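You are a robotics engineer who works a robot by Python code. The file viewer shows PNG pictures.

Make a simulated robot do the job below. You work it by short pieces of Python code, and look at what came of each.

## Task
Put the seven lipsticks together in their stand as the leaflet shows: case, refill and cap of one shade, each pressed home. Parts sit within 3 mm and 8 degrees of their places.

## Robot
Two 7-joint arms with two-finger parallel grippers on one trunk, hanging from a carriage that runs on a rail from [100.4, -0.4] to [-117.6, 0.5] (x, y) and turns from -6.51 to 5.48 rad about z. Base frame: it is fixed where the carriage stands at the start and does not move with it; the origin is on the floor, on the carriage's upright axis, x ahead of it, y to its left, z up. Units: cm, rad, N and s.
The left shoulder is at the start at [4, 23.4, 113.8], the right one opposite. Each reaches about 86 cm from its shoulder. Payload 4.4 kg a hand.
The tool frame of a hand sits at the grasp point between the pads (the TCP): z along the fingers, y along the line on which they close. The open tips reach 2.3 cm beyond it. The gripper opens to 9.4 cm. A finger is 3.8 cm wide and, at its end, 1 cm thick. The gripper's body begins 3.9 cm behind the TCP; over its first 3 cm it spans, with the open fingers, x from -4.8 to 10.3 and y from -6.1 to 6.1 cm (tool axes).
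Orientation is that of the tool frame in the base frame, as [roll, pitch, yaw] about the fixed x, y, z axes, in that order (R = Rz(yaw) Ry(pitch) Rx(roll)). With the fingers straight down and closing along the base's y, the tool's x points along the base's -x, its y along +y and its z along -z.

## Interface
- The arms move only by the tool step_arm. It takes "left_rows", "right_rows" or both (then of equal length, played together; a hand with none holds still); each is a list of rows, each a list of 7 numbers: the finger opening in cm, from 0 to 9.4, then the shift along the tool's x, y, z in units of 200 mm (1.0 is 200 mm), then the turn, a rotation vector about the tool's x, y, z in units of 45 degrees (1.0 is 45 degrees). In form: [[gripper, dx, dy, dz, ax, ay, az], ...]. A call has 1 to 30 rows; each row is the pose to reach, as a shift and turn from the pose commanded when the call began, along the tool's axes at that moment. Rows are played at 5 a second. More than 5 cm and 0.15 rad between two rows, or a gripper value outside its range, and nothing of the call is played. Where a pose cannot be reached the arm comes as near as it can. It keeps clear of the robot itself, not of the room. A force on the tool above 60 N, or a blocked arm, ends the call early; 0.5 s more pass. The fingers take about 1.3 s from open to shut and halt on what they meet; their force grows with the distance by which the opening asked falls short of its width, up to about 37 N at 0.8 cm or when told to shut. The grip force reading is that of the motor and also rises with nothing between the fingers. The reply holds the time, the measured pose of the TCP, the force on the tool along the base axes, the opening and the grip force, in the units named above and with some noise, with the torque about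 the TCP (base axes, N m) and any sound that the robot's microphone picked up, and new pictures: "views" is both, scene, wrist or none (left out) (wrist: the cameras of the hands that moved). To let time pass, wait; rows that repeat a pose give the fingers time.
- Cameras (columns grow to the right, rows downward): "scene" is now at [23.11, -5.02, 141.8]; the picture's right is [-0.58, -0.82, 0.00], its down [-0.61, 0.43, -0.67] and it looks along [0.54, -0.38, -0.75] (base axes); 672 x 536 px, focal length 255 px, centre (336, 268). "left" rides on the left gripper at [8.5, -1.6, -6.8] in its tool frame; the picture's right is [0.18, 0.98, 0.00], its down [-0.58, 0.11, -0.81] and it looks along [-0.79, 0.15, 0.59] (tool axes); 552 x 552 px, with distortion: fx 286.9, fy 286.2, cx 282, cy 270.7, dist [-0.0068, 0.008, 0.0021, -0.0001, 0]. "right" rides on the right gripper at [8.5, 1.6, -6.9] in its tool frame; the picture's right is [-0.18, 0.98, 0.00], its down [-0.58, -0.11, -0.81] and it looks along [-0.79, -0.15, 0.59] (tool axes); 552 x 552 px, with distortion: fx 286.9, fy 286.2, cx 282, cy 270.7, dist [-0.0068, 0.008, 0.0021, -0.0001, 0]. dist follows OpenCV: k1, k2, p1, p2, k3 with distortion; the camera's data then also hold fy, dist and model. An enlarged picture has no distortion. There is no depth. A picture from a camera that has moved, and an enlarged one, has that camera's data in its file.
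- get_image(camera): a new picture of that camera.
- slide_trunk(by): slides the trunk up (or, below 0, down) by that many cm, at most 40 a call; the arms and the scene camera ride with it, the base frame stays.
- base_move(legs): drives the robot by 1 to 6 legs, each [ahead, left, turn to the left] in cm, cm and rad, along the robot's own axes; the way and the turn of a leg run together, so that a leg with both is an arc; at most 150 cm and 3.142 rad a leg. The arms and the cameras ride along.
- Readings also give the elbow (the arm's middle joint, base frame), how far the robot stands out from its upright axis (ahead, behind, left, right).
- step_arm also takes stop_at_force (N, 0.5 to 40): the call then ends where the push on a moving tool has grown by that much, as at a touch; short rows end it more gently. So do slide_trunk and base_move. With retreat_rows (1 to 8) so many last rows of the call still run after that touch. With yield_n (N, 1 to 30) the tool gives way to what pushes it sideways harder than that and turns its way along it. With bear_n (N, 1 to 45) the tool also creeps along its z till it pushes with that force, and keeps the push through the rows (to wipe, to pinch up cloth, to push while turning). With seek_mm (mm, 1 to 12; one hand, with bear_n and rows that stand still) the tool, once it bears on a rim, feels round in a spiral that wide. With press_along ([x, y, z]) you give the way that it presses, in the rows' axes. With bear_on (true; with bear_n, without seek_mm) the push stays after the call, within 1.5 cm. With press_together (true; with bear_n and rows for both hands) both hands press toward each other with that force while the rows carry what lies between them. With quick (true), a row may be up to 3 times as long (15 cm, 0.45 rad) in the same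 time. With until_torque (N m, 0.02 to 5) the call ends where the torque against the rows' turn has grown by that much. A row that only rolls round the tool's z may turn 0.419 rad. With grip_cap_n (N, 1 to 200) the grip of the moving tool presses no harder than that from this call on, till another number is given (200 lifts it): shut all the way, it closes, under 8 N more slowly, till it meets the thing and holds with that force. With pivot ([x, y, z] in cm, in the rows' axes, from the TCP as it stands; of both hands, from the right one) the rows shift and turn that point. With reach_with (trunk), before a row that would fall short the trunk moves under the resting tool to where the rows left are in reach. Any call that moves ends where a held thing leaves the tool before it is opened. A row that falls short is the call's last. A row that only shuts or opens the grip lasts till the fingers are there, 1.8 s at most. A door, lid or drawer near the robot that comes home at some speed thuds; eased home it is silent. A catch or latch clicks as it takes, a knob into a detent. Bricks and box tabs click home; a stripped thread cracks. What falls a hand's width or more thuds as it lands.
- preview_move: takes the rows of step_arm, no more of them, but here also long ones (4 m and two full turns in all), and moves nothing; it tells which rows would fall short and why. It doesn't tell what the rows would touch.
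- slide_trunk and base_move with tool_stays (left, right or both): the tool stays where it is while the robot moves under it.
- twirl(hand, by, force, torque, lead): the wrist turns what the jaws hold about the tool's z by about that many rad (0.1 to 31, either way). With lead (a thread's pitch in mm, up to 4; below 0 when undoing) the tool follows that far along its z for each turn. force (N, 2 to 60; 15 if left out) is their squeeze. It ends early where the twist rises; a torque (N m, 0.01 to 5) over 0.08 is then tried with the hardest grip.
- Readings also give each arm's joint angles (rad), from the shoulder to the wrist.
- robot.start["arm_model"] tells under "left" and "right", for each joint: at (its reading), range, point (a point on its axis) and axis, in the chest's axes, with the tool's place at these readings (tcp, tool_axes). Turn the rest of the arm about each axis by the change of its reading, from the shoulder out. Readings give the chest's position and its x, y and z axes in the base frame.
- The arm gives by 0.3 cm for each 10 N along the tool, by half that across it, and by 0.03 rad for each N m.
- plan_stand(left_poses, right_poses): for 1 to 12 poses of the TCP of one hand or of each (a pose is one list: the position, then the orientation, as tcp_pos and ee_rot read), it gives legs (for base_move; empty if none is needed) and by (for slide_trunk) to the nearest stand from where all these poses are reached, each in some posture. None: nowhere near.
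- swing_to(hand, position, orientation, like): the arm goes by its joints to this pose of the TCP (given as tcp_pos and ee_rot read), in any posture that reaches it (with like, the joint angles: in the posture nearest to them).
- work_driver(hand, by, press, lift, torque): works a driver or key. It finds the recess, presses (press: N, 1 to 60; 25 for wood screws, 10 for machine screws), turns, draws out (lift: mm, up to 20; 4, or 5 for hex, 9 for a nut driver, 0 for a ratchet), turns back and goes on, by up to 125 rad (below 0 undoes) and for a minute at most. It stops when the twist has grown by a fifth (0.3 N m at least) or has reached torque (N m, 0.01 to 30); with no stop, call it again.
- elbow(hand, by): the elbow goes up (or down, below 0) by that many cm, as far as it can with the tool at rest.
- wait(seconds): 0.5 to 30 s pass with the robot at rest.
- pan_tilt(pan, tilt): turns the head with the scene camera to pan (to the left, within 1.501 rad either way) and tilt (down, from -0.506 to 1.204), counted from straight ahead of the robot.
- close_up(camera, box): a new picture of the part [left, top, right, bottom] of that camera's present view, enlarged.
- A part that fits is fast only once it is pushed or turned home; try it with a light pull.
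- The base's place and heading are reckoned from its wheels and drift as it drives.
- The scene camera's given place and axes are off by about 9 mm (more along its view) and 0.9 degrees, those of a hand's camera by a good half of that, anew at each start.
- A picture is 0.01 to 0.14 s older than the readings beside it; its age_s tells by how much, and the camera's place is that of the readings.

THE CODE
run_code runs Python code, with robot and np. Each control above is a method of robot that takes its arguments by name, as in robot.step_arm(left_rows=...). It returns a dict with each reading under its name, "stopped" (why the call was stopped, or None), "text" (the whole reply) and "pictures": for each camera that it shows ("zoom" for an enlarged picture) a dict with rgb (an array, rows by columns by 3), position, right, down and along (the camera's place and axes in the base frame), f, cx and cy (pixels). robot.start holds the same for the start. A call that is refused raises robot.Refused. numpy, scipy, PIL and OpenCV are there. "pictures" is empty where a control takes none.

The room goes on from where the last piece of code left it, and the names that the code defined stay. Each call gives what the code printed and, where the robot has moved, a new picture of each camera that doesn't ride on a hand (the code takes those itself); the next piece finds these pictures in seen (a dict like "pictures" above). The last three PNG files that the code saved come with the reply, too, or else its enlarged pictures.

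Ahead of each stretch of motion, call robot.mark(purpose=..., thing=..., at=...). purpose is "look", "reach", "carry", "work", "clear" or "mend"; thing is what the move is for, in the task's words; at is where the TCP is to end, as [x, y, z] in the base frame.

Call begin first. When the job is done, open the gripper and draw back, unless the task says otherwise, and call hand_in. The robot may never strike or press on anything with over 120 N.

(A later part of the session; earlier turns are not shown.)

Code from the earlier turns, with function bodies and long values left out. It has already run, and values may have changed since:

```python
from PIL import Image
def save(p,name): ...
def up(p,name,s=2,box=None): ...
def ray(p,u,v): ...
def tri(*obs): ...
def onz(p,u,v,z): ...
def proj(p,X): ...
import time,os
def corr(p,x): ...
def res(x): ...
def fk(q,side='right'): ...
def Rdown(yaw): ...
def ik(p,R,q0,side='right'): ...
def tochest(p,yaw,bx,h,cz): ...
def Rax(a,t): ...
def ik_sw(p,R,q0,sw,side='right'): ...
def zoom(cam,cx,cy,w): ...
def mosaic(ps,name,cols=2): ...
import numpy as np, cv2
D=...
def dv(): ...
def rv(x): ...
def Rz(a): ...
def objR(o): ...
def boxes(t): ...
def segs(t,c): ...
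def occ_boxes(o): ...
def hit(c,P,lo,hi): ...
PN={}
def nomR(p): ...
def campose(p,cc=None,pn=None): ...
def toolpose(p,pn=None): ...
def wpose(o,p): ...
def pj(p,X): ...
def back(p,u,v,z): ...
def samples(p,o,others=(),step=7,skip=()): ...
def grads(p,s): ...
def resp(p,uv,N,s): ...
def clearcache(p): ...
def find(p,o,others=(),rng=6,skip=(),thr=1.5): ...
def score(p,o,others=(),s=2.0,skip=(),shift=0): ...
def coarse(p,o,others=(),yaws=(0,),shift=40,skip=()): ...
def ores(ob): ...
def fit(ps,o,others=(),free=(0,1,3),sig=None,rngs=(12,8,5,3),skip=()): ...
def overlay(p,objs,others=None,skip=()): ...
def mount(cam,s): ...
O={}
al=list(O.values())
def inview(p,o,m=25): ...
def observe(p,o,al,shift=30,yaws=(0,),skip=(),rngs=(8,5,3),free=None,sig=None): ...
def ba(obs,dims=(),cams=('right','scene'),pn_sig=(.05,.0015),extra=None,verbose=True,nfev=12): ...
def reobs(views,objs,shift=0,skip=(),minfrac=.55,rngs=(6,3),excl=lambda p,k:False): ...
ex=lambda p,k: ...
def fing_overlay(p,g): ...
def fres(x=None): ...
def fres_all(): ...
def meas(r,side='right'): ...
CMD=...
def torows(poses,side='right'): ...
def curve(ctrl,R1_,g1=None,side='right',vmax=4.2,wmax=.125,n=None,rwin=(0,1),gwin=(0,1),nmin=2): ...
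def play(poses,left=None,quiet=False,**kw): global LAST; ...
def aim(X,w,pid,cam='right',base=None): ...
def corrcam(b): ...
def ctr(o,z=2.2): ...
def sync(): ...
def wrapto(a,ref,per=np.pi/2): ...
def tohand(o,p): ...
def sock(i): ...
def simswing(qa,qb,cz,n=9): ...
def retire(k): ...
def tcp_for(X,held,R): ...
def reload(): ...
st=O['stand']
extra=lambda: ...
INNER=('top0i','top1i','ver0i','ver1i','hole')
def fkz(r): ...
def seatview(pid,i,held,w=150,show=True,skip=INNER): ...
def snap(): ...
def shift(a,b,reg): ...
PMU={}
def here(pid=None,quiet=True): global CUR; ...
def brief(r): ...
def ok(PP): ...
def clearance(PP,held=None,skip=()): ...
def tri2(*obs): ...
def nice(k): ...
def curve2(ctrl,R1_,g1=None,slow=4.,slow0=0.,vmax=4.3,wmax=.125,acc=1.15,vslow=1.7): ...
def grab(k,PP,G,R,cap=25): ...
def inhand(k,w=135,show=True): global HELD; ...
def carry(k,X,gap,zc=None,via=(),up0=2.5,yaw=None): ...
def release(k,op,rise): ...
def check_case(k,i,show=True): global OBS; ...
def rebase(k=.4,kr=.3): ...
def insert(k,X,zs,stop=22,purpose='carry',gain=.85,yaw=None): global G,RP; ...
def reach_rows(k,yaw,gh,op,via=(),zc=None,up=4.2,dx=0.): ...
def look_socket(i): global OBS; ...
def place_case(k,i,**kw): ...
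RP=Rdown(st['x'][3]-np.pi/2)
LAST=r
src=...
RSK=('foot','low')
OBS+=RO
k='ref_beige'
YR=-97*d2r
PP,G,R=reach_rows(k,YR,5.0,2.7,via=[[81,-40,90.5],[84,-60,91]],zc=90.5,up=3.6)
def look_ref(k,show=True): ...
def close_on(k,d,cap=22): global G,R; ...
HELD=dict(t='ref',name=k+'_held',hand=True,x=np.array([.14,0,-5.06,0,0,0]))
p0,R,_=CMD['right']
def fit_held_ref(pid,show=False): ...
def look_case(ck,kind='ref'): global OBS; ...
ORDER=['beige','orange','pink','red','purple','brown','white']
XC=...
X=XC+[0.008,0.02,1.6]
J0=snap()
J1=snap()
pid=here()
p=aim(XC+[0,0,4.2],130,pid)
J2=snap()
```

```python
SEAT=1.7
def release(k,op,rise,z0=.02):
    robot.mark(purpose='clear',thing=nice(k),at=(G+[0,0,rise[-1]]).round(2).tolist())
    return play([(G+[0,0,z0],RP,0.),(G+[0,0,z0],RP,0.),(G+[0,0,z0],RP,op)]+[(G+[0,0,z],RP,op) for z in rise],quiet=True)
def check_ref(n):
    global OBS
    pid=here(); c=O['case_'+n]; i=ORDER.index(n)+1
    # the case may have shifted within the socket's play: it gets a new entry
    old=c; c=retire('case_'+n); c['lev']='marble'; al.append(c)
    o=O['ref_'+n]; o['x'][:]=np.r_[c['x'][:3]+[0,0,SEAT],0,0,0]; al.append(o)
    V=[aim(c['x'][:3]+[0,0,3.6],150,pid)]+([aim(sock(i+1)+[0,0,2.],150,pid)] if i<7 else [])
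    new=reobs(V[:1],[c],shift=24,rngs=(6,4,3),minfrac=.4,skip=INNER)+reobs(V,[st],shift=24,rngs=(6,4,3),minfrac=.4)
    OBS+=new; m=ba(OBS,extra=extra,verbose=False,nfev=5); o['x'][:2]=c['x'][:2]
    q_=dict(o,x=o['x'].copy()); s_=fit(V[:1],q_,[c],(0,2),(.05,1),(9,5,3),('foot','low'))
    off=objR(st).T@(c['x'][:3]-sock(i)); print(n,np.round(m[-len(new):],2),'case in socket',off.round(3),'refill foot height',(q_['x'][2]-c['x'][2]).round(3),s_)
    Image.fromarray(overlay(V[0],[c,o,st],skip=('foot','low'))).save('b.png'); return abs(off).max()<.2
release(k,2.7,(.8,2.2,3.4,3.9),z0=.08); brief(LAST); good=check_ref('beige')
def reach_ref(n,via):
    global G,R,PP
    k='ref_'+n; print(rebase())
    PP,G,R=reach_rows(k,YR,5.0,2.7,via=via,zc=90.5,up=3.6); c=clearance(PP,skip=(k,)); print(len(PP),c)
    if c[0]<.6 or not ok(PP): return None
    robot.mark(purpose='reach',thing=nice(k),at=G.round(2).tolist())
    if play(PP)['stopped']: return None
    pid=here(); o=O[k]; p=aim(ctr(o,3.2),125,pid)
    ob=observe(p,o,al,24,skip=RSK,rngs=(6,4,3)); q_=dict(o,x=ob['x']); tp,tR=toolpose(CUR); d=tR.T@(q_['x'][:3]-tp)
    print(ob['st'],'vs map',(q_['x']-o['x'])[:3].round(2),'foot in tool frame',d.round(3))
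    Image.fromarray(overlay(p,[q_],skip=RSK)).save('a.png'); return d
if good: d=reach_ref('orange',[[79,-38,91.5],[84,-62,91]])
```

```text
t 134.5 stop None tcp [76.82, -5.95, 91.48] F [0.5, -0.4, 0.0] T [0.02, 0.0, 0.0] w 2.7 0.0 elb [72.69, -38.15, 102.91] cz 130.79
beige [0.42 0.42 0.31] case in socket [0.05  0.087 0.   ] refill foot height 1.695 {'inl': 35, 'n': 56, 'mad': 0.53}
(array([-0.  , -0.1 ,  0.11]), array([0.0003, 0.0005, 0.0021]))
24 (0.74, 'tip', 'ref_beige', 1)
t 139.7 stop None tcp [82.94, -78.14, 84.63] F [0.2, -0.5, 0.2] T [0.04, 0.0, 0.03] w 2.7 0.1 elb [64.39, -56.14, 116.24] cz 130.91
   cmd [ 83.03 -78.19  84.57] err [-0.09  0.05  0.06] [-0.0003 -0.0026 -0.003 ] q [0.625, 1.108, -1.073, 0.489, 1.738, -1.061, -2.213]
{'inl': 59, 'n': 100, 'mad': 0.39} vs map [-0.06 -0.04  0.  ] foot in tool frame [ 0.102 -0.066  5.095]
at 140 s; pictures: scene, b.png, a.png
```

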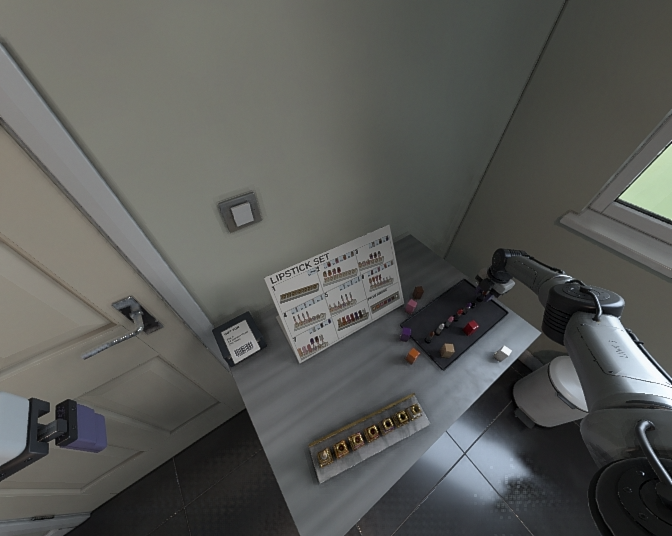

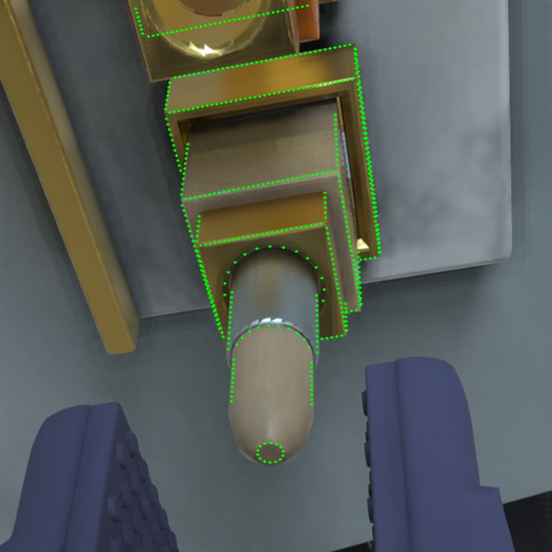

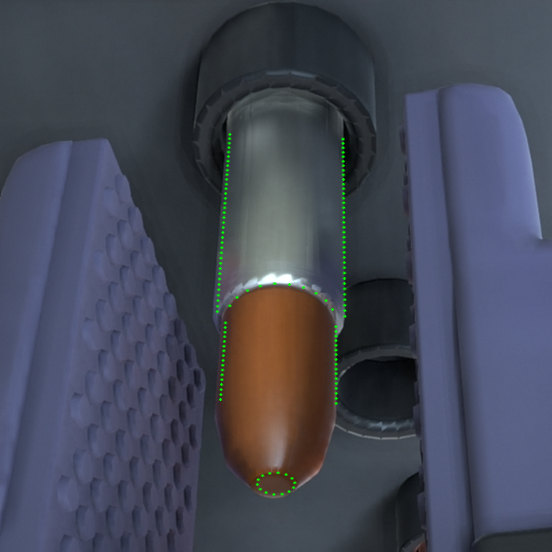

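```python
def fit_held_ref(pid,show=False):
    p=aim(ctr(HELD,2.6),140,pid); pb=aim(ctr(HELD,1.0),92,pid); x0=HELD['x'].copy()
    coarse(p,HELD,(),(0,),16,('bullet',))
    s_=fit([p,pb],HELD,(),(0,1,2,4,5),(1,1,.06,.02,.006),(6,4,3),('bullet',))
    ob=find(pb,HELD,(),3); f=ob['tag']=='foot'
    print('held',HELD['x'].round(3).tolist(),s_,'moved',(HELD['x']-x0)[[0,1,2]].round(3),'foot pts',f.sum(),np.round(np.median(abs(ob['off'][f])),2) if f.any() else None)
    HELD['good']=f.sum()>=10 and abs(HELD['x']-x0)[:3].max()<.2 and abs(HELD['x'][4:]).max()<.03
    return p,pb
def take_ref(n,d,via,zc=92.3):
    global HELD
    k='ref_'+n; print(rebase()); r=close_on(k,d)
    if not 1.1<r['right_width']<1.3: return False
    HELD=dict(t='ref',name=k+'_held',hand=True,x=np.array([d[0],0.03,-d[2],0,0.008,0])); retire(k)
    return carry(k,O['case_'+n]['x'][:3]+[0,0,SEAT],D['H']-SEAT+.8,zc=zc,via=via,up0=4.0)
def look_case(ck,kind='ref'):
    global OBS
    pid=here(); o=O[ck]; i=ORDER.index(ck[5:])+1
    p,pb=fit_held_ref(pid)
    V=[aim(o['x'][:3]+[0,0,3.6],105,pid)]+([aim(sock(i+1)+[0,0,2.5],150,pid)] if i<7 else [aim(sock(7)+[0,-.8,1.],120,pid)])
    for v in V: v['held']=[dict(HELD,x=HELD['x'].copy())]
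    objs=[o]+([O['case_'+ORDER[i]]] if i<7 else [])
    new=reobs(V,objs,shift=30,rngs=(6,4,3),minfrac=.5,skip=INNER)+reobs(V,[st],shift=30,rngs=(6,4,3),minfrac=.5)
    OBS+=new; m=ba(OBS,extra=extra,verbose=False,nfev=5); dp=PN[pid]-PMU[pid]; print('mad',np.round(m[-len(new):],2),'PN',dp.round(3))
    oth=[a for a in al if a is not o]
    q_=dict(o,x=o['x'].copy()); s_=fit(V[:1],q_,oth,(0,1,3),(1,1,.05),(4,3),INNER)
    q2=dict(o,x=o['x'].copy()); s2=fit(V[:1],q2,oth,(0,1,3),(1,1,.05),(4,3),('hole',))
    Xc=(q_['x'][:3]+q2['x'][:3])/2
    foot=objR(st).T@(wpose(HELD,CUR)[0]-Xc); print('case now-map',(q_['x']-o['x'])[:2].round(3),s_,(q2['x']-o['x'])[:2].round(3),s2,'foot in case frame',foot.round(3))
    Image.fromarray(overlay(V[0],[dict(o,x=np.r_[Xc,o['x'][3:]]),HELD,st])).save('a.png')
    return Xc,bool(HELD['good'] and s_['inl']>.7*s_['n'] and abs(dp[:3]).max()<.18 and abs(foot[:2]).max()<.35 and abs(Xc-o['x'][:3]).max()<.1)
if take_ref('orange',d,[[80,-42,92.3]]): XC,good=look_case('case_orange'); print(good)
```

```text
(array([-0.12,  0.07,  0.09]), array([-0.0003, -0.0012, -0.0039]))
t 141.9 stop None tcp [82.93, -78.31, 84.7] F [0.1, -0.2, 0.9] T [0.02, -0.01, 0.0] w 1.23 19.6 elb [64.51, -56.09, 116.37] cz 130.91
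   cmd [ 83.04 -78.16  84.61] err [-0.11 -0.15  0.09] [-0.0022 -0.002  -0.0019] q [0.632, 1.103, -1.07, 0.476, 1.737, -1.065, -2.22]
rows 23 clearance (0.8, 'load', 'case_orange', 22)
t 146.7 stop None tcp [75.86, -10.12, 90.73] F [0.2, 0.3, 0.1] T [0.0, -0.04, -0.03] w 1.23 20.0 elb [70.59, -42.15, 103.76] cz 130.67
   cmd [ 75.91 -10.08  90.76] err [-0.05 -0.04 -0.03] [-0.0031  0.0044 -0.001 ] q [0.579, 0.595, -1.344, 2.241, 0.71, -1.744, 0.119]
held [0.128, 0.011, -5.023, 0.0, 0.008, 0.005] {'inl': 115, 'n': 131, 'mad': 0.29} moved [ 0.026 -0.019  0.072] foot pts 14 0.64
mad [0.36 0.48 0.26 0.37] PN [-0.018  0.009  0.025  0.    -0.    -0.   ]
case now-map [0.001 0.013] {'inl': 81, 'n': 89, 'mad': 0.35} [-0.015 -0.026] {'inl': 179, 'n': 217, 'mad': 0.65} foot in case frame [-2.000e-03 -8.800e-02  4.906e+00]
True
at 147 s; pictures: scene, a.png
```

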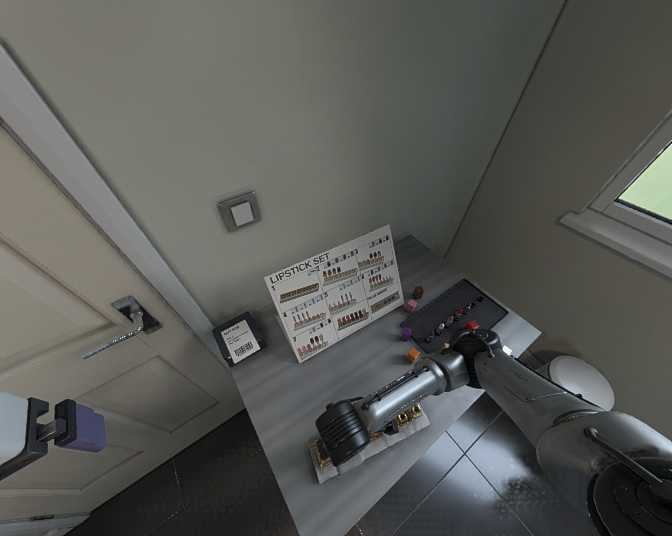

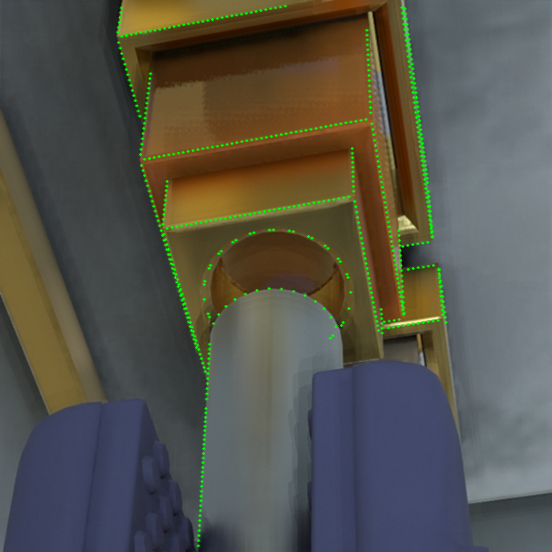

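```python
def press_pull(k,press=(-.1,-.38,-.6,-.6,-.6),regs=((150,140,380,215),(40,130,110,230))):
    robot.mark(purpose='work',thing=nice(k),at=G.round(2).tolist())
    r=play([(G+[0,0,z],RP,0.) for z in press],quiet=True); brief(r); snapped='snap' in r['text']; J1=snap()
    if not snapped: return False
    r=play([(G+[0,0,z],RP,0.) for z in(-.1,.35,.35)],quiet=True); brief(r); J2=snap()
    a,b=shift(J1,J2,regs[0]),shift(J1,J2,regs[1]); print('case vs fingers',[float(x) for x in a],'stand vs fingers',[float(x) for x in b])
    global JJ; JJ=(J1,J2)
    return abs(a[1])<2.5 and b[1]<-6
def seat_ref(n,XC):
    k='ref_'+n
    r=insert(k,XC+[0,0,SEAT],(2.75,2.45,2.15,1.75,1.25,.75,.35,.2),stop=6)
    if r is None or r['stopped'] or r['right_force'][2]>6: return False
    if not press_pull(k): return False
    release(k,2.7,(.8,2.2,3.4,3.9),z0=-.02); brief(LAST); return check_ref(n)
good=seat_ref('orange',XC); print(good)
if good: d=reach_ref('pink',[[80,-38,91.3]])
```

```text
rebase (array([ 0.01, -0.05,  0.06]), array([-0.0026,  0.0035, -0.0014]))
t 148.7 stop None tcp [75.88, -10.09, 87.76] F [-0.4, -3.0, 2.9] T [-0.16, 0.03, 0.0] w 1.23 19.7 elb [69.67, -42.16, 103.12] cz 130.67
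   > heard: snap
   cmd [ 75.92 -10.06  87.81] err [-0.04 -0.03 -0.05] [-0.0055  0.0029 -0.001 ] q [0.55, 0.593, -1.372, 2.171, 0.658, -1.677, 0.089]
t 149.8 stop None tcp [75.96, -10.11, 87.57] F [-3.32, -2.32, 18.49] T [-0.06, 0.1, 0.02] w 1.23 19.8 elb [69.49, -41.73, 103.46] cz 130.8
False
at 150 s; pictures: scene, 327_zoom.png
```

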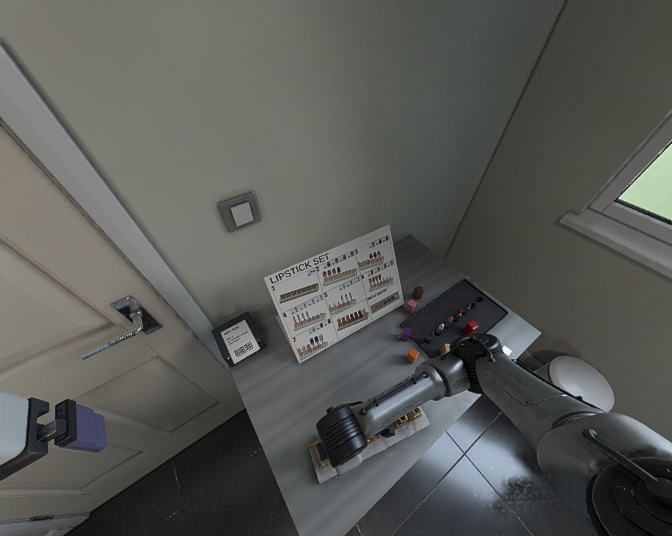

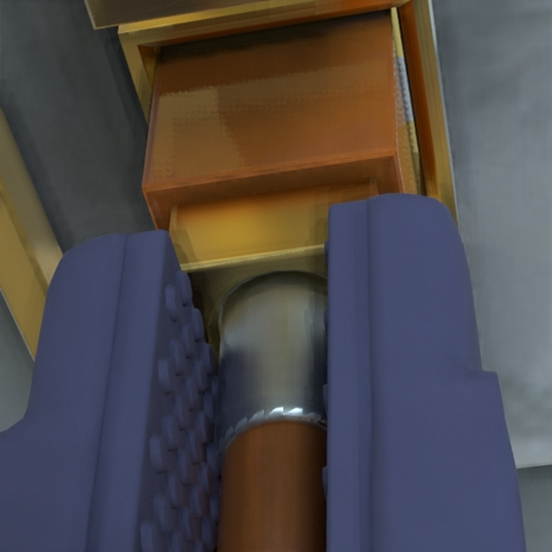

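```python
def pull(k,regs=((150,140,380,215),(40,130,110,230))):
    global JJ
    J1=snap(); robot.mark(purpose='work',thing=nice(k),at=(G+[0,0,.4]).round(2).tolist())
    r=play([(G+[0,0,z],RP,0.) for z in(0,.4,.4)],quiet=True); brief(r); J2=snap(); JJ=(J1,J2)
    a,b=shift(J1,J2,regs[0]),shift(J1,J2,regs[1]); print('case vs fingers',[float(x) for x in a],'stand vs fingers',[float(x) for x in b])
    return abs(a[1])<2.5 and b[1]<-6
def seat_ref(n,XC):
    k='ref_'+n; i=ORDER.index(n)+1; X=XC.copy(); X[:2]=.6*XC[:2]+.4*sock(i)[:2]
    r=insert(k,X+[0,0,SEAT],(2.75,2.45,2.15,1.75,1.25,.75,.35,.2),stop=7)
    if r is None or r['stopped'] or r['right_force'][2]>7: return False
    robot.mark(purpose='work',thing=nice(k),at=G.round(2).tolist())
    r2=play([(G+[0,0,z],RP,0.) for z in(-.2,-.45,-.45,-.45)],quiet=True); brief(r2)
    if 'snap' not in r['text']+r2['text'] or not pull(k): return False
    release(k,2.7,(.8,2.2,3.4,3.9),z0=0.03); brief(LAST); return check_ref(n)
good=pull('ref_orange')
if good:
    release('ref_orange',2.7,(.8,2.2,3.4,3.9),z0=.03); brief(LAST); good=check_ref('orange')
if good: d=reach_ref('pink',[[80,-38,91.3]])
```

```text
t 150.6 stop None tcp [75.88, -10.06, 87.83] F [-0.2, -0.4, -0.3] T [-0.03, 0.03, 0.0] w 1.23 19.3 elb [69.67, -42.04, 103.29] cz 130.77
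case vs fingers [-0.3, 0.9] stand vs fingers [6.1, -8.1]
t 152.7 stop None tcp [75.76, -10.05, 91.36] F [-0.2, 0.6, -0.5] T [0.02, 0.01, 0.0] w 2.75 0.0 elb [70.38, -42.05, 104.03] cz 130.85
orange [0.23 0.36 0.26] case in socket [0.046 0.082 0.   ] refill foot height 1.678 {'inl': 35, 'n': 56, 'mad': 0.54}
(array([-0.03,  0.09, -0.12]), array([-0.0004,  0.0007, -0.0006]))
18 (0.68, 'tip', 'ref_orange', 1)
t 156.7 stop None tcp [82.94, -59.77, 84.49] F [-0.4, -0.1, -1.1] T [0.04, 0.03, 0.01] w 2.75 0.1 elb [58.18, -59.15, 122.08] cz 131.04
   cmd [ 83.1  -59.73  84.57] err [-0.16 -0.04 -0.08] [-0.0013 -0.0025 -0.001 ] q [0.506, 1.356, -1.211, 1.463, 1.415, -0.867, -1.328]
{'inl': 62, 'n': 102, 'mad': 0.27} vs map [ 0.   -0.04  0.  ] foot in tool frame [ 0.005 -0.021  4.938]
at 157 s; pictures: scene, b.png, a.png
```

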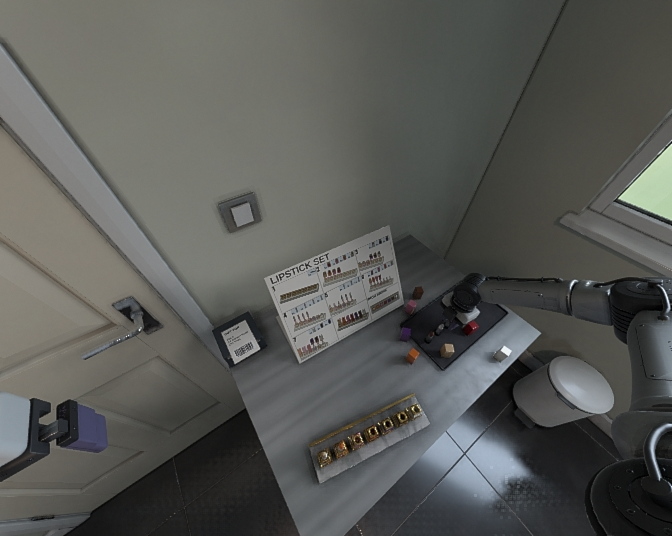

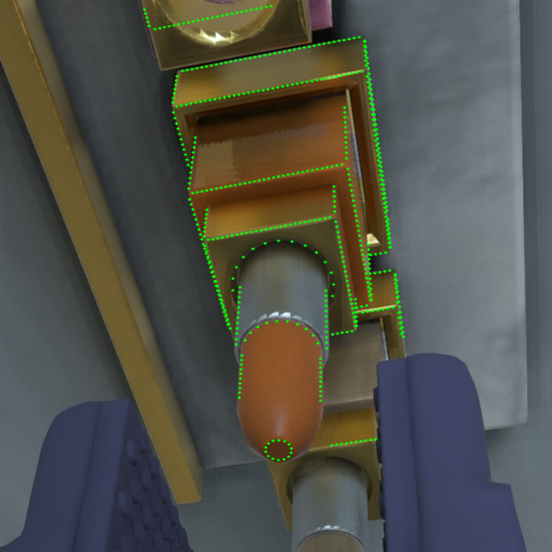

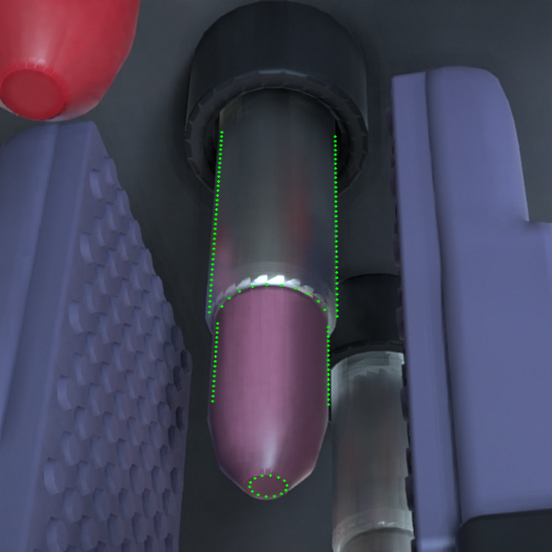

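```python
def close_on(k,d,cap=22):
    global G,R
    p0,R,g=CMD['right']; G=p0+R@np.array([0,.8*d[1] if abs(d[1])>.07 else 0,0]); robot.mark(purpose='reach',thing=nice(k),at=G.round(2).tolist())
    return play(([(G,R,g)] if abs(d[1])>.07 else [])+[(G,R,0.)],grip_cap_n=cap,quiet=True)
def do_ref(n,d,via,zc=92.3):
    global XC
    if d is None or abs(d[:2]).max()>.35 or not take_ref(n,d,via,zc): return False
    XC,good=look_case('case_'+n)
    return good and seat_ref(n,XC)
good=do_ref('pink',d,[[80,-40,92.3]]); print(good)
```

```text
(array([-0.03, -0.03, -0.06]), array([-0.0002, -0.0033, -0.0007]))
rows 18 clearance (0.8, 'load', 'case_pink', 17)
t 161.9 stop None tcp [74.97, -14.32, 90.41] F [-0.2, 0.2, -0.9] T [0.05, -0.03, -0.03] w 1.21 19.9 elb [68.14, -45.98, 105.4] cz 130.89
   cmd [ 74.88 -14.3   90.59] err [ 0.09 -0.02 -0.18] [-0.0047  0.0017  0.0018] q [0.543, 0.724, -1.328, 2.3, 0.7, -1.682, 0.072]
held [0.004, 0.025, -4.915, 0.0, 0.006, 0.0] {'inl': 109, 'n': 131, 'mad': 0.34} moved [-0.001 -0.005  0.023] foot pts 13 0.53
mad [0.54 0.55 0.3  0.36] PN [-0.04   0.028  0.036  0.    -0.     0.   ]
case now-map [0.004 0.016] {'inl': 72, 'n': 80, 'mad': 0.35} [-0.016 -0.019] {'inl': 161, 'n': 207, 'mad': 0.49} foot in case frame [ 0.086 -0.018  4.735]
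rebase (array([ 0.09, -0.02, -0.06]), array([-0.0027,  0.0024,  0.001 ]))
t 163.8 stop None tcp [74.82, -14.4, 87.75] F [-0.1, 0.1, 0.6] T [-0.03, -0.04, 0.0] w 1.21 19.7 elb [67.69, -45.84, 104.61] cz 130.89
   cmd [ 74.89 -14.31  87.69] err [-0.07 -0.09  0.06] [-0.0028  0.0012  0.0029] q [0.511, 0.719, -1.353, 2.238, 0.649, -1.621, 0.047]
t 164.7 stop None tcp [74.88, -14.19, 87.63] F [-0.96, -1.98, 13.75] T [-0.13, 0.03, 0.02] w 1.21 20.1 elb [67.11, -45.93, 104.61] cz 130.9
   > heard: snap
t 165.5 stop None tcp [74.67, -14.4, 87.91] F [2.0, 0.3, -0.3] T [-0.05, -0.16, -0.05] w 1.21 20.0 elb [67.53, -46.29, 104.87] cz 130.87
case vs fingers [0.2, -0.0] stand vs fingers [1.2, -20.5]
t 167.6 stop None tcp [74.8, -14.17, 91.51] F [0.0, 0.1, 0.6] T [0.0, 0.0, -0.03] w 2.73 0.1 elb [68.67, -46.24, 105.83] cz 130.86
pink [0.29 0.41 0.22] case in socket [-0.023  0.053  0.   ] refill foot height 1.689 {'inl': 32, 'n': 56, 'mad': 1.13}
True
at 168 s; pictures: scene, a.png, b.png
```

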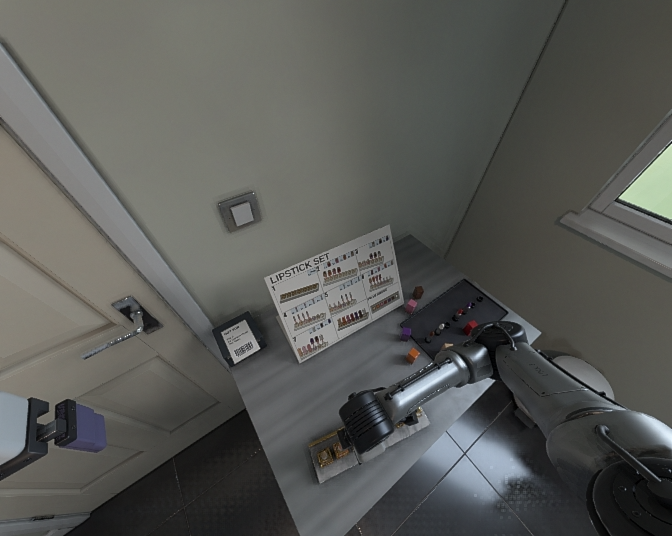

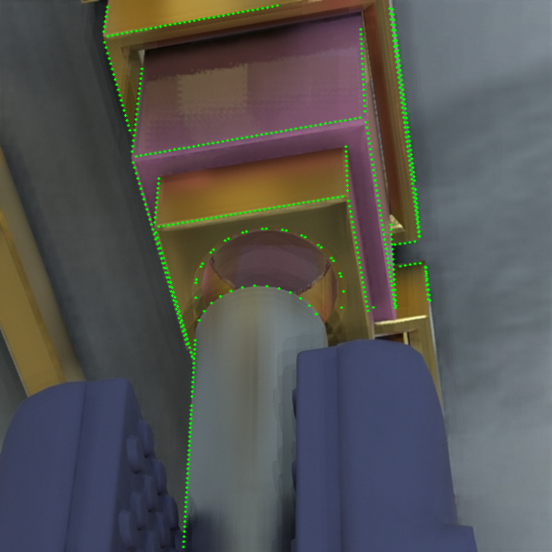

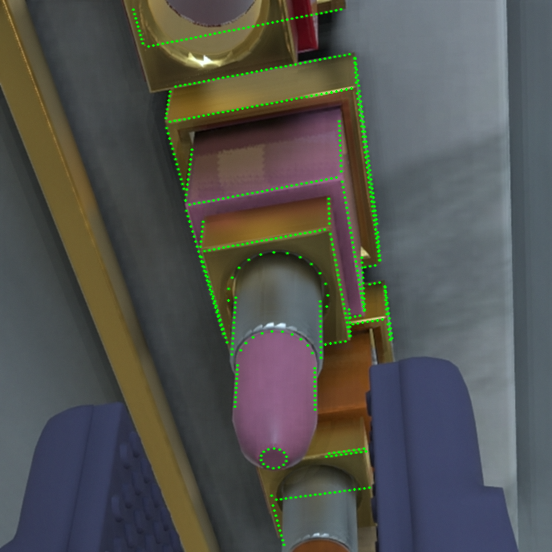

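```python
d=reach_ref('red',[[81,-40,91.3]])
good=do_ref('red',d,[[80.5,-42,92.3]]); print(good)
if good: mosaic([np.array(Image.open(f)) for f in('a.png','b.png')],'c.png'); os.remove('a.png'); os.remove('b.png')
```

```text
(array([-0.03,  0.04,  0.11]), array([-0.0027,  0.0007,  0.0015]))
18 (0.67, 'tip', 'ref_pink', 1)
t 171.7 stop None tcp [82.98, -64.33, 84.43] F [-0.5, -0.1, 0.5] T [0.02, -0.01, 0.0] w 2.73 0.0 elb [58.41, -59.36, 121.77] cz 130.93
   cmd [ 83.09 -64.36  84.57] err [-0.11  0.03 -0.14] [ 0.0011  0.0005 -0.004 ] q [0.532, 1.347, -1.23, 1.307, 1.543, -0.866, -1.517]
{'inl': 59, 'n': 102, 'mad': 0.52} vs map [0.02 0.02 0.  ] foot in tool frame [-0.037 -0.144  4.855]
(array([-0.12, -0.  , -0.15]), array([ 0.0015,  0.0013, -0.0031]))
rows 18 clearance (0.8, 'load', 'case_red', 17)
t 177.1 stop None tcp [73.83, -18.47, 90.43] F [0.6, -0.1, 0.4] T [0.01, 0.03, -0.01] w 1.21 20.0 elb [65.9, -50.09, 107.95] cz 130.83
   cmd [ 74.02 -18.44  90.51] err [-0.19 -0.03 -0.08] [ 0.0014 -0.003  -0.0031] q [0.52, 0.862, -1.325, 2.354, 0.696, -1.602, 0.04]
held [0.291, -0.073, -4.479, 0.0, 0.004, 0.033] {'inl': 117, 'n': 132, 'mad': 0.29} moved [ 0.328 -0.103  0.375] foot pts 13 0.41
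mad [0.3  0.52 0.19 0.18] PN [ 0.063  0.007  0.021 -0.    -0.001  0.   ]
case now-map [0.002 0.005] {'inl': 78, 'n': 83, 'mad': 0.19} [-0.003 -0.001] {'inl': 199, 'n': 206, 'mad': 0.56} foot in case frame [-0.165 -0.329  5.154]
False
at 177 s; pictures: scene, a.png
```

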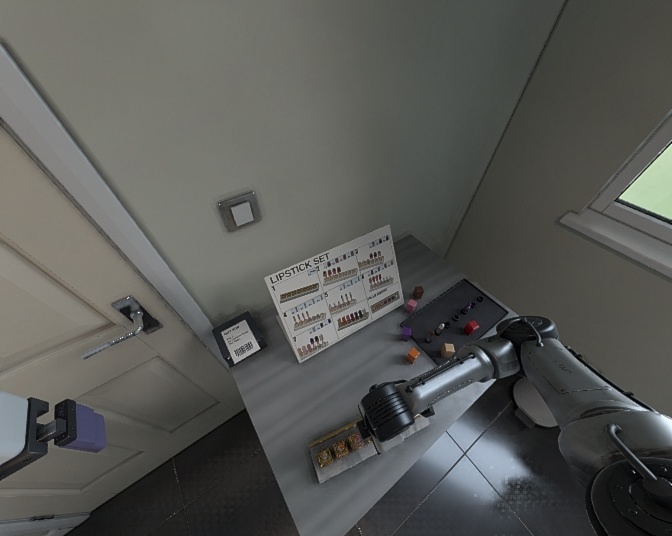

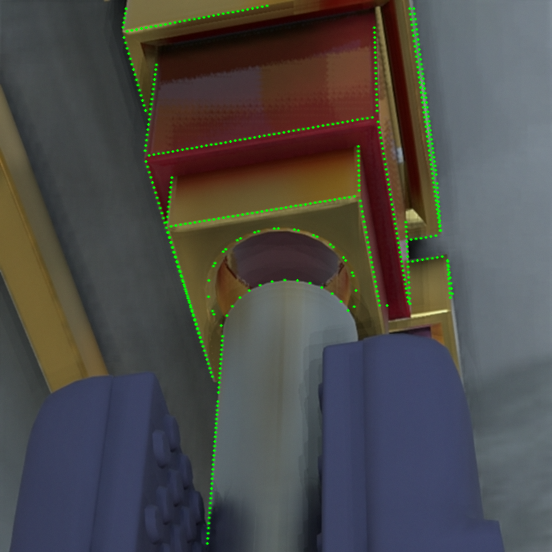

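```python
src+=r'''
def fit(ps,o,others=(),free=(0,1,3),sig=None,rngs=(12,8,5,3),skip=(),mu=None):
    free=list(free); x00=o['x'][free].copy() if mu is None else np.array(mu)[free]; sig=np.array(sig if sig is not None else [10]*len(free),float)
    for rng in rngs:
        obs=[b for b in(find(p,o,others,rng,skip) for p in ps) if b is not None and len(b['m'])]
        def f(x):
            o['x'][free]=x; return np.concatenate([ores(b) for b in obs])
        x=o['x'][free].copy(); c=max(1,rng/4)
        for it in range(8):
            r=f(x); J=np.array([(f(x+1e-5*e)-r)/1e-5 for e in np.eye(len(x))]).T; w=1/(1+(r/(c*(3 if it<2 else 1)))**2)/9
            x=x-np.linalg.solve((J.T*w)@J+np.diag(1/sig**2),(J.T*w)@r+(x-x00)/sig**2)
        r=f(x)
    return dict(inl=int((abs(r)<1.5).sum()),n=sum(b['n'] for b in obs),mad=round(float(np.median(abs(r))),2))
'''
reload()
pid=CUR['pid']; HELD['x'][:]=[-.037,.02,-4.855,0,.007,0]; mu=HELD['x'].copy()
p=aim(ctr(HELD,2.6),140,pid); pb=aim(ctr(HELD,1.0),92,pid)
for fr,sg in[((0,1,4),(1,1,.02)),((0,1,4,5),(1,1,.02,.05)),((0,1,2,4,5),(1,1,.06,.02,.006))]:
    H2=dict(HELD,x=mu.copy()); print(fit([p,pb],H2,(),fr,sg,(6,4,3),('bullet',)),H2['x'].round(3))
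mosaic([overlay(p,[H2]),overlay(pb,[H2])],'a.png')
```

```text
{'inl': 90, 'n': 132, 'mad': 0.48} [-1.000e-03  2.100e-02 -4.855e+00  0.000e+00 -1.000e-03  0.000e+00]
{'inl': 110, 'n': 130, 'mad': 0.43} [ 0.048 -0.    -4.855  0.    -0.009 -0.015]
{'inl': 116, 'n': 132, 'mad': 0.37} [ 8.900e-02 -1.200e-02 -4.782e+00  0.000e+00 -5.000e-03 -4.000e-03]
at 177 s; pictures: a.png
```

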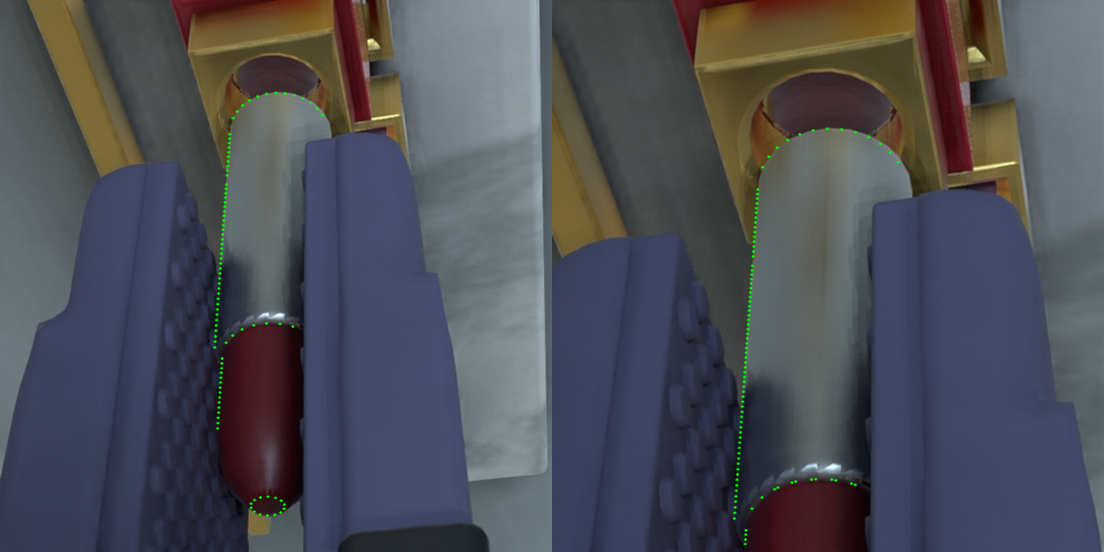

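```python
def fit_held_ref(pid,show=False):
    p=aim(ctr(HELD,2.6),140,pid); pb=aim(ctr(HELD,1.0),92,pid); x0=HELD['x'].copy()
    coarse(p,HELD,(),(0,),16,('bullet',))
    s_=fit([p,pb],HELD,(),(0,1,2,4,5),(1,1,.05,.02,.007),(6,4,3),('bullet',),mu=x0)
    ob=find(pb,HELD,(),3); f=ob['tag']=='foot'
    print('held',HELD['x'].round(3).tolist(),s_,'moved',(HELD['x']-x0)[[0,1,2]].round(3),'foot pts',f.sum(),np.round(np.median(abs(ob['off'][f])),2) if f.any() else None)
    HELD['good']=f.sum()>=10 and abs(HELD['x']-x0)[:3].max()<.2 and abs(HELD['x'][4:]).max()<.03
    return p,pb
HELD['x'][:]=[.07,-.005,-4.81,0,-.006,-.008]
print((objR(st).T@(wpose(HELD,CUR)[0]-XC)).round(3))
good=seat_ref('red',XC); print(good)
if os.path.exists('a.png'): os.remove('a.png')
```

```text
[-0.095 -0.107  4.824]
rebase (array([-0.08,  0.01,  0.01]), array([ 0.0014, -0.0031, -0.0025]))
t 179.1 stop None tcp [73.96, -18.41, 87.6] F [0.0, -0.4, -0.7] T [-0.03, -0.01, 0.0] w 1.21 20.2 elb [65.37, -49.87, 107.2] cz 130.83
   cmd [ 74.05 -18.35  87.59] err [-0.09 -0.06  0.01] [ 0.0014 -0.003  -0.0031] q [0.489, 0.846, -1.347, 2.283, 0.649, -1.541, 0.014]
t 180.0 stop None tcp [73.99, -18.35, 87.35] F [-2.01, -0.63, 14.55] T [-0.01, 0.07, -0.05] w 1.21 20.1 elb [65.37, -49.87, 107.2] cz 130.85
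   > heard: snap
t 180.8 stop None tcp [74.08, -18.32, 87.85] F [0.2, -0.9, 0.3] T [-0.02, 0.02, 0.0] w 1.21 19.8 elb [65.37, -49.87, 107.2] cz 130.82
case vs fingers [0.3, 0.0] stand vs fingers [5.9, -15.8]
t 183.0 stop None tcp [73.99, -18.29, 91.28] F [-0.5, 0.4, 0.3] T [0.0, 0.04, 0.02] w 2.7 0.1 elb [66.3, -50.06, 108.21] cz 130.83
red [0.31 0.41 0.24] case in socket [0.02 0.06 0.  ] refill foot height 1.76 {'inl': 29, 'n': 56, 'mad': 1.47}
True
at 183 s; pictures: scene, b.png
```

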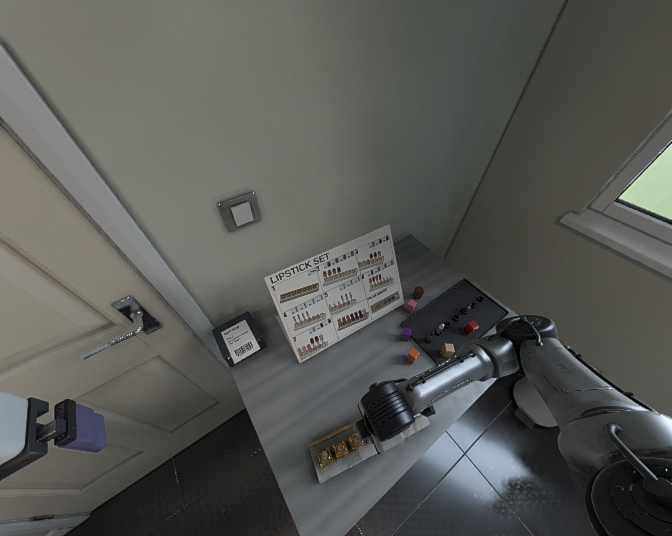

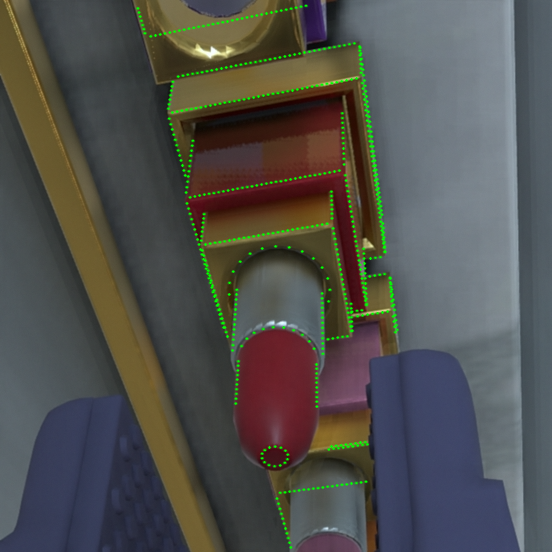

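```python
def reach_ref(n,via):
    global G,R,PP
    k='ref_'+n; print(rebase())
    PP,G,R=reach_rows(k,YR,5.05,2.7,via=via,zc=90.5,up=3.6); c=clearance(PP,skip=(k,)); print(len(PP),c)
    if c[0]<.45 or not ok(PP): return None
    robot.mark(purpose='reach',thing=nice(k),at=G.round(2).tolist())
    if play(PP)['stopped']: return None
    pid=here(); o=O[k]; p=aim(ctr(o,3.2),125,pid)
    ob=observe(p,o,al,24,skip=RSK,rngs=(6,4,3)); q_=dict(o,x=ob['x']); tp,tR=toolpose(CUR); d=tR.T@(q_['x'][:3]-tp)
    print(ob['st'],'vs map',(q_['x']-o['x'])[:3].round(2),'foot in tool frame',d.round(3))
    Image.fromarray(overlay(p,[q_],skip=RSK)).save('a.png'); return d
def tidy(good):
    if good:
        ims=[cv2.resize(np.array(Image.open(f)),None,fx=.7,fy=.7,interpolation=cv2.INTER_AREA) for f in('a.png','b.png')]; os.remove('a.png'); os.remove('b.png'); mosaic(ims,'c.png')
d=reach_ref('purple',[[78,-30,92.2],[83,-52,91]])
good=do_ref('purple',d,[[80.5,-44,92.3]]); print(good); tidy(good)
```

```text
(array([-0.04,  0.03,  0.03]), array([ 0.0021, -0.0029, -0.0018]))
19 (0.62, 'tip', 'ref_red', 0)
t 187.1 stop None tcp [82.85, -68.88, 84.61] F [0.9, 0.7, 0.5] T [0.02, -0.02, -0.01] w 2.7 0.1 elb [59.32, -59.19, 120.95] cz 131.06
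   cmd [ 83.07 -68.94  84.62] err [-0.22  0.06 -0.01] [0.0009 0.0075 0.004 ] q [0.522, 1.311, -1.18, 1.121, 1.639, -0.904, -1.721]
{'inl': 62, 'n': 101, 'mad': 0.4} vs map [-0.09 -0.07  0.  ] foot in tool frame [ 0.098 -0.125  4.99 ]
(array([-0.17,  0.03, -0.06]), array([0.0014, 0.0066, 0.0046]))
rows 18 clearance (0.8, 'load', 'case_purple', 17)
t 192.5 stop None tcp [73.23, -22.29, 90.7] F [-0.3, -0.5, -1.2] T [0.02, 0.02, -0.05] w 1.22 19.3 elb [63.49, -53.23, 110.99] cz 130.93
   cmd [ 73.08 -22.38  90.64] err [0.15 0.09 0.06] [-0.0047  0.0017 -0.001 ] q [0.489, 0.986, -1.302, 2.382, 0.707, -1.527, -0.016]
held [0.138, -0.065, -4.983, 0.0, -0.003, 0.0] {'inl': 70, 'n': 131, 'mad': 0.95} moved [ 0.04  -0.095  0.006] foot pts 13 0.85
mad [0.6  0.71 0.32 0.39] PN [-0.051 -0.011  0.001 -0.     0.    -0.001]
case now-map [0.006 0.014] {'inl': 75, 'n': 88, 'mad': 0.39} [-0.003  0.002] {'inl': 197, 'n': 217, 'mad': 0.62} foot in case frame [ 6.000e-02 -3.000e-03  4.848e+00]
rebase (array([0.17, 0.03, 0.07]), array([-0.0047,  0.0019, -0.0009]))
t 194.4 stop None tcp [73.09, -22.45, 87.83] F [-0.1, 0.1, 1.5] T [0.01, 0.05, 0.0] w 1.22 20.0 elb [62.93, -53.13, 109.89] cz 130.94
   cmd [ 73.18 -22.37  87.76] err [-0.09 -0.08  0.07] [-0.0028  0.0012 -0.0011] q [0.454, 0.97, -1.325, 2.314, 0.654, -1.468, -0.037]
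t 195.3 stop None tcp [73.15, -22.4, 87.75] F [-2.11, -0.4, 17.84] T [-0.01, 0.09, 0.02] w 1.22 20.4 elb [62.87, -52.72, 109.87] cz 130.94
   > heard: snap
t 196.3 stop None tcp [73.01, -22.48, 87.83] F [-0.7, -0.1, -0.7] T [-0.02, -0.03, 0.02] w 1.22 19.6 elb [63.21, -52.81, 109.83] cz 130.92
case vs fingers [-0.1, 0.2] stand vs fingers [6.2, -13.4]
t 198.5 stop None tcp [73.17, -22.31, 91.45] F [0.4, 0.7, -0.4] T [0.01, 0.0, 0.01] w 2.72 0.0 elb [63.91, -53.58, 111.52] cz 130.96
purple [0.5  0.48 0.51] case in socket [0.045 0.098 0.   ] refill foot height 1.713 {'inl': 26, 'n': 56, 'mad': 1.32}
True
at 199 s; pictures: scene, c.png
```

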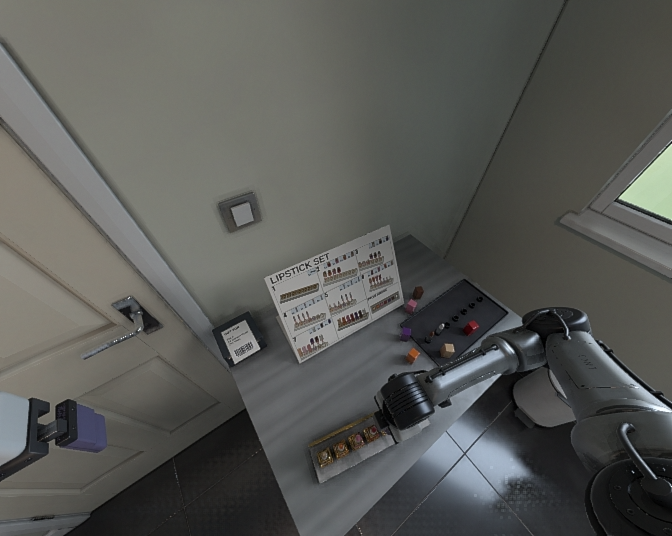

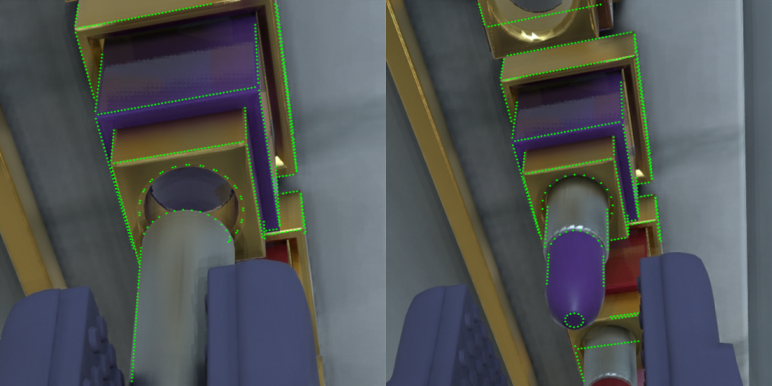

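```python
def fit_held_ref(pid,show=False):
    p=aim(ctr(HELD,2.6),140,pid); pb=aim(ctr(HELD,1.0),92,pid); x0=HELD['x'].copy(); best=None
    for dx in(0,-.06,.06,.12):
        for dy in(0,-.04):
            H2=dict(HELD,x=x0+[dx,dy,0,0,0,0]); s_=fit([p,pb],H2,(),(0,1,2,4,5),(1,.04,.05,.015,.007),(5,3),('bullet',),mu=x0)
            ob=find(pb,H2,(),3); f=(ob['tag']=='foot')&(abs(ob['off'])<1.5); sc=s_['inl']+2*f.sum()
            if best is None or sc>best[0]: best=(sc,H2['x'].copy(),s_,int(f.sum()))
    HELD['x'][:]=best[1]
    print('held',HELD['x'].round(3).tolist(),best[2],'moved',(HELD['x']-x0)[[0,1,2]].round(3),'foot pts',best[3])
    HELD['good']=best[3]>=9 and abs(HELD['x']-x0)[:3].max()<.2 and abs(HELD['x'][4:]).max()<.03
    return p,pb
d=reach_ref('brown',[[77,-32,92]])
good=do_ref('brown',d,[[78.5,-36,92.3]]); print(good); tidy(good)
```

```text
(array([-0.01,  0.04, -0.01]), array([-0.0021, -0.0022, -0.0014]))
14 (0.75, 'tip', 'ref_purple', 0)
t 201.7 stop None tcp [83.05, -50.47, 84.51] F [-0.1, -0.1, 0.1] T [-0.03, 0.01, 0.0] w 2.72 0.0 elb [59.12, -59.11, 121.01] cz 130.96
   cmd [ 83.14 -50.48  84.62] err [-0.09  0.01 -0.11] [-0.0008  0.0017 -0.002 ] q [0.503, 1.321, -1.213, 1.705, 1.192, -0.937, -0.988]
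{'inl': 66, 'n': 101, 'mad': 0.34} vs map [0.08 0.03 0.  ] foot in tool frame [-0.04  -0.165  4.976]
(array([-0.08,  0.01, -0.07]), array([ 0.0003,  0.0006, -0.0016]))
rows 13 clearance (0.8, 'load', 'case_brown', 12)
t 206.0 stop None tcp [71.98, -26.56, 90.56] F [-0.2, -0.2, 0.4] T [-0.03, 0.02, 0.03] w 1.23 20.3 elb [60.98, -56.28, 114.56] cz 130.97
   cmd [ 72.12 -26.6   90.63] err [-0.14  0.04 -0.07] [-0.0016  0.002   0.0019] q [0.464, 1.136, -1.311, 2.402, 0.712, -1.398, -0.073]
held [-0.019, 0.001, -4.971, 0.0, -0.005, 0.0] {'inl': 111, 'n': 131, 'mad': 0.31} moved [ 0.021 -0.029  0.005] foot pts 11
mad [0.35 0.37 0.27 0.37] PN [-0.033 -0.098  0.042 -0.001 -0.     0.   ]
case now-map [0.001 0.   ] {'inl': 81, 'n': 82, 'mad': 0.36} [-0.006 -0.001] {'inl': 198, 'n': 202, 'mad': 0.73} foot in case frame [-0.103 -0.162  4.794]
rebase (array([-0.09, -0.11,  0.02]), array([-0.0018,  0.0019,  0.002 ]))
t 207.9 stop None tcp [72.23, -26.55, 87.69] F [-0.3, -0.7, 0.4] T [0.01, -0.01, -0.03] w 1.23 20.5 elb [61.04, -56.11, 113.59] cz 130.97
   cmd [ 72.15 -26.61  87.75] err [ 0.08  0.06 -0.06] [0.0003 0.0016 0.0039] q [0.433, 1.105, -1.33, 2.327, 0.665, -1.349, -0.089]
t 208.8 stop None tcp [72.13, -26.59, 87.64] F [-2.56, -0.86, 14.81] T [-0.08, 0.11, -0.06] w 1.23 20.1 elb [61.02, -55.71, 113.4] cz 130.98
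   > heard: snap
t 209.6 stop None tcp [72.2, -26.58, 87.86] F [-0.6, -0.4, -0.9] T [-0.12, 0.02, 0.02] w 1.23 20.8 elb [60.78, -55.61, 113.56] cz 130.95
case vs fingers [0.0, 0.1] stand vs fingers [5.9, -16.6]
t 211.7 stop None tcp [72.28, -26.6, 91.4] F [0.8, -0.4, 0.5] T [0.02, -0.03, 0.01] w 2.73 0.1 elb [60.85, -56.55, 115.22] cz 130.96
brown [0.44 0.53 0.33] case in socket [0.051 0.097 0.   ] refill foot height 1.696 {'inl': 40, 'n': 56, 'mad': 0.73}
True
at 212 s; pictures: scene, c.png
```

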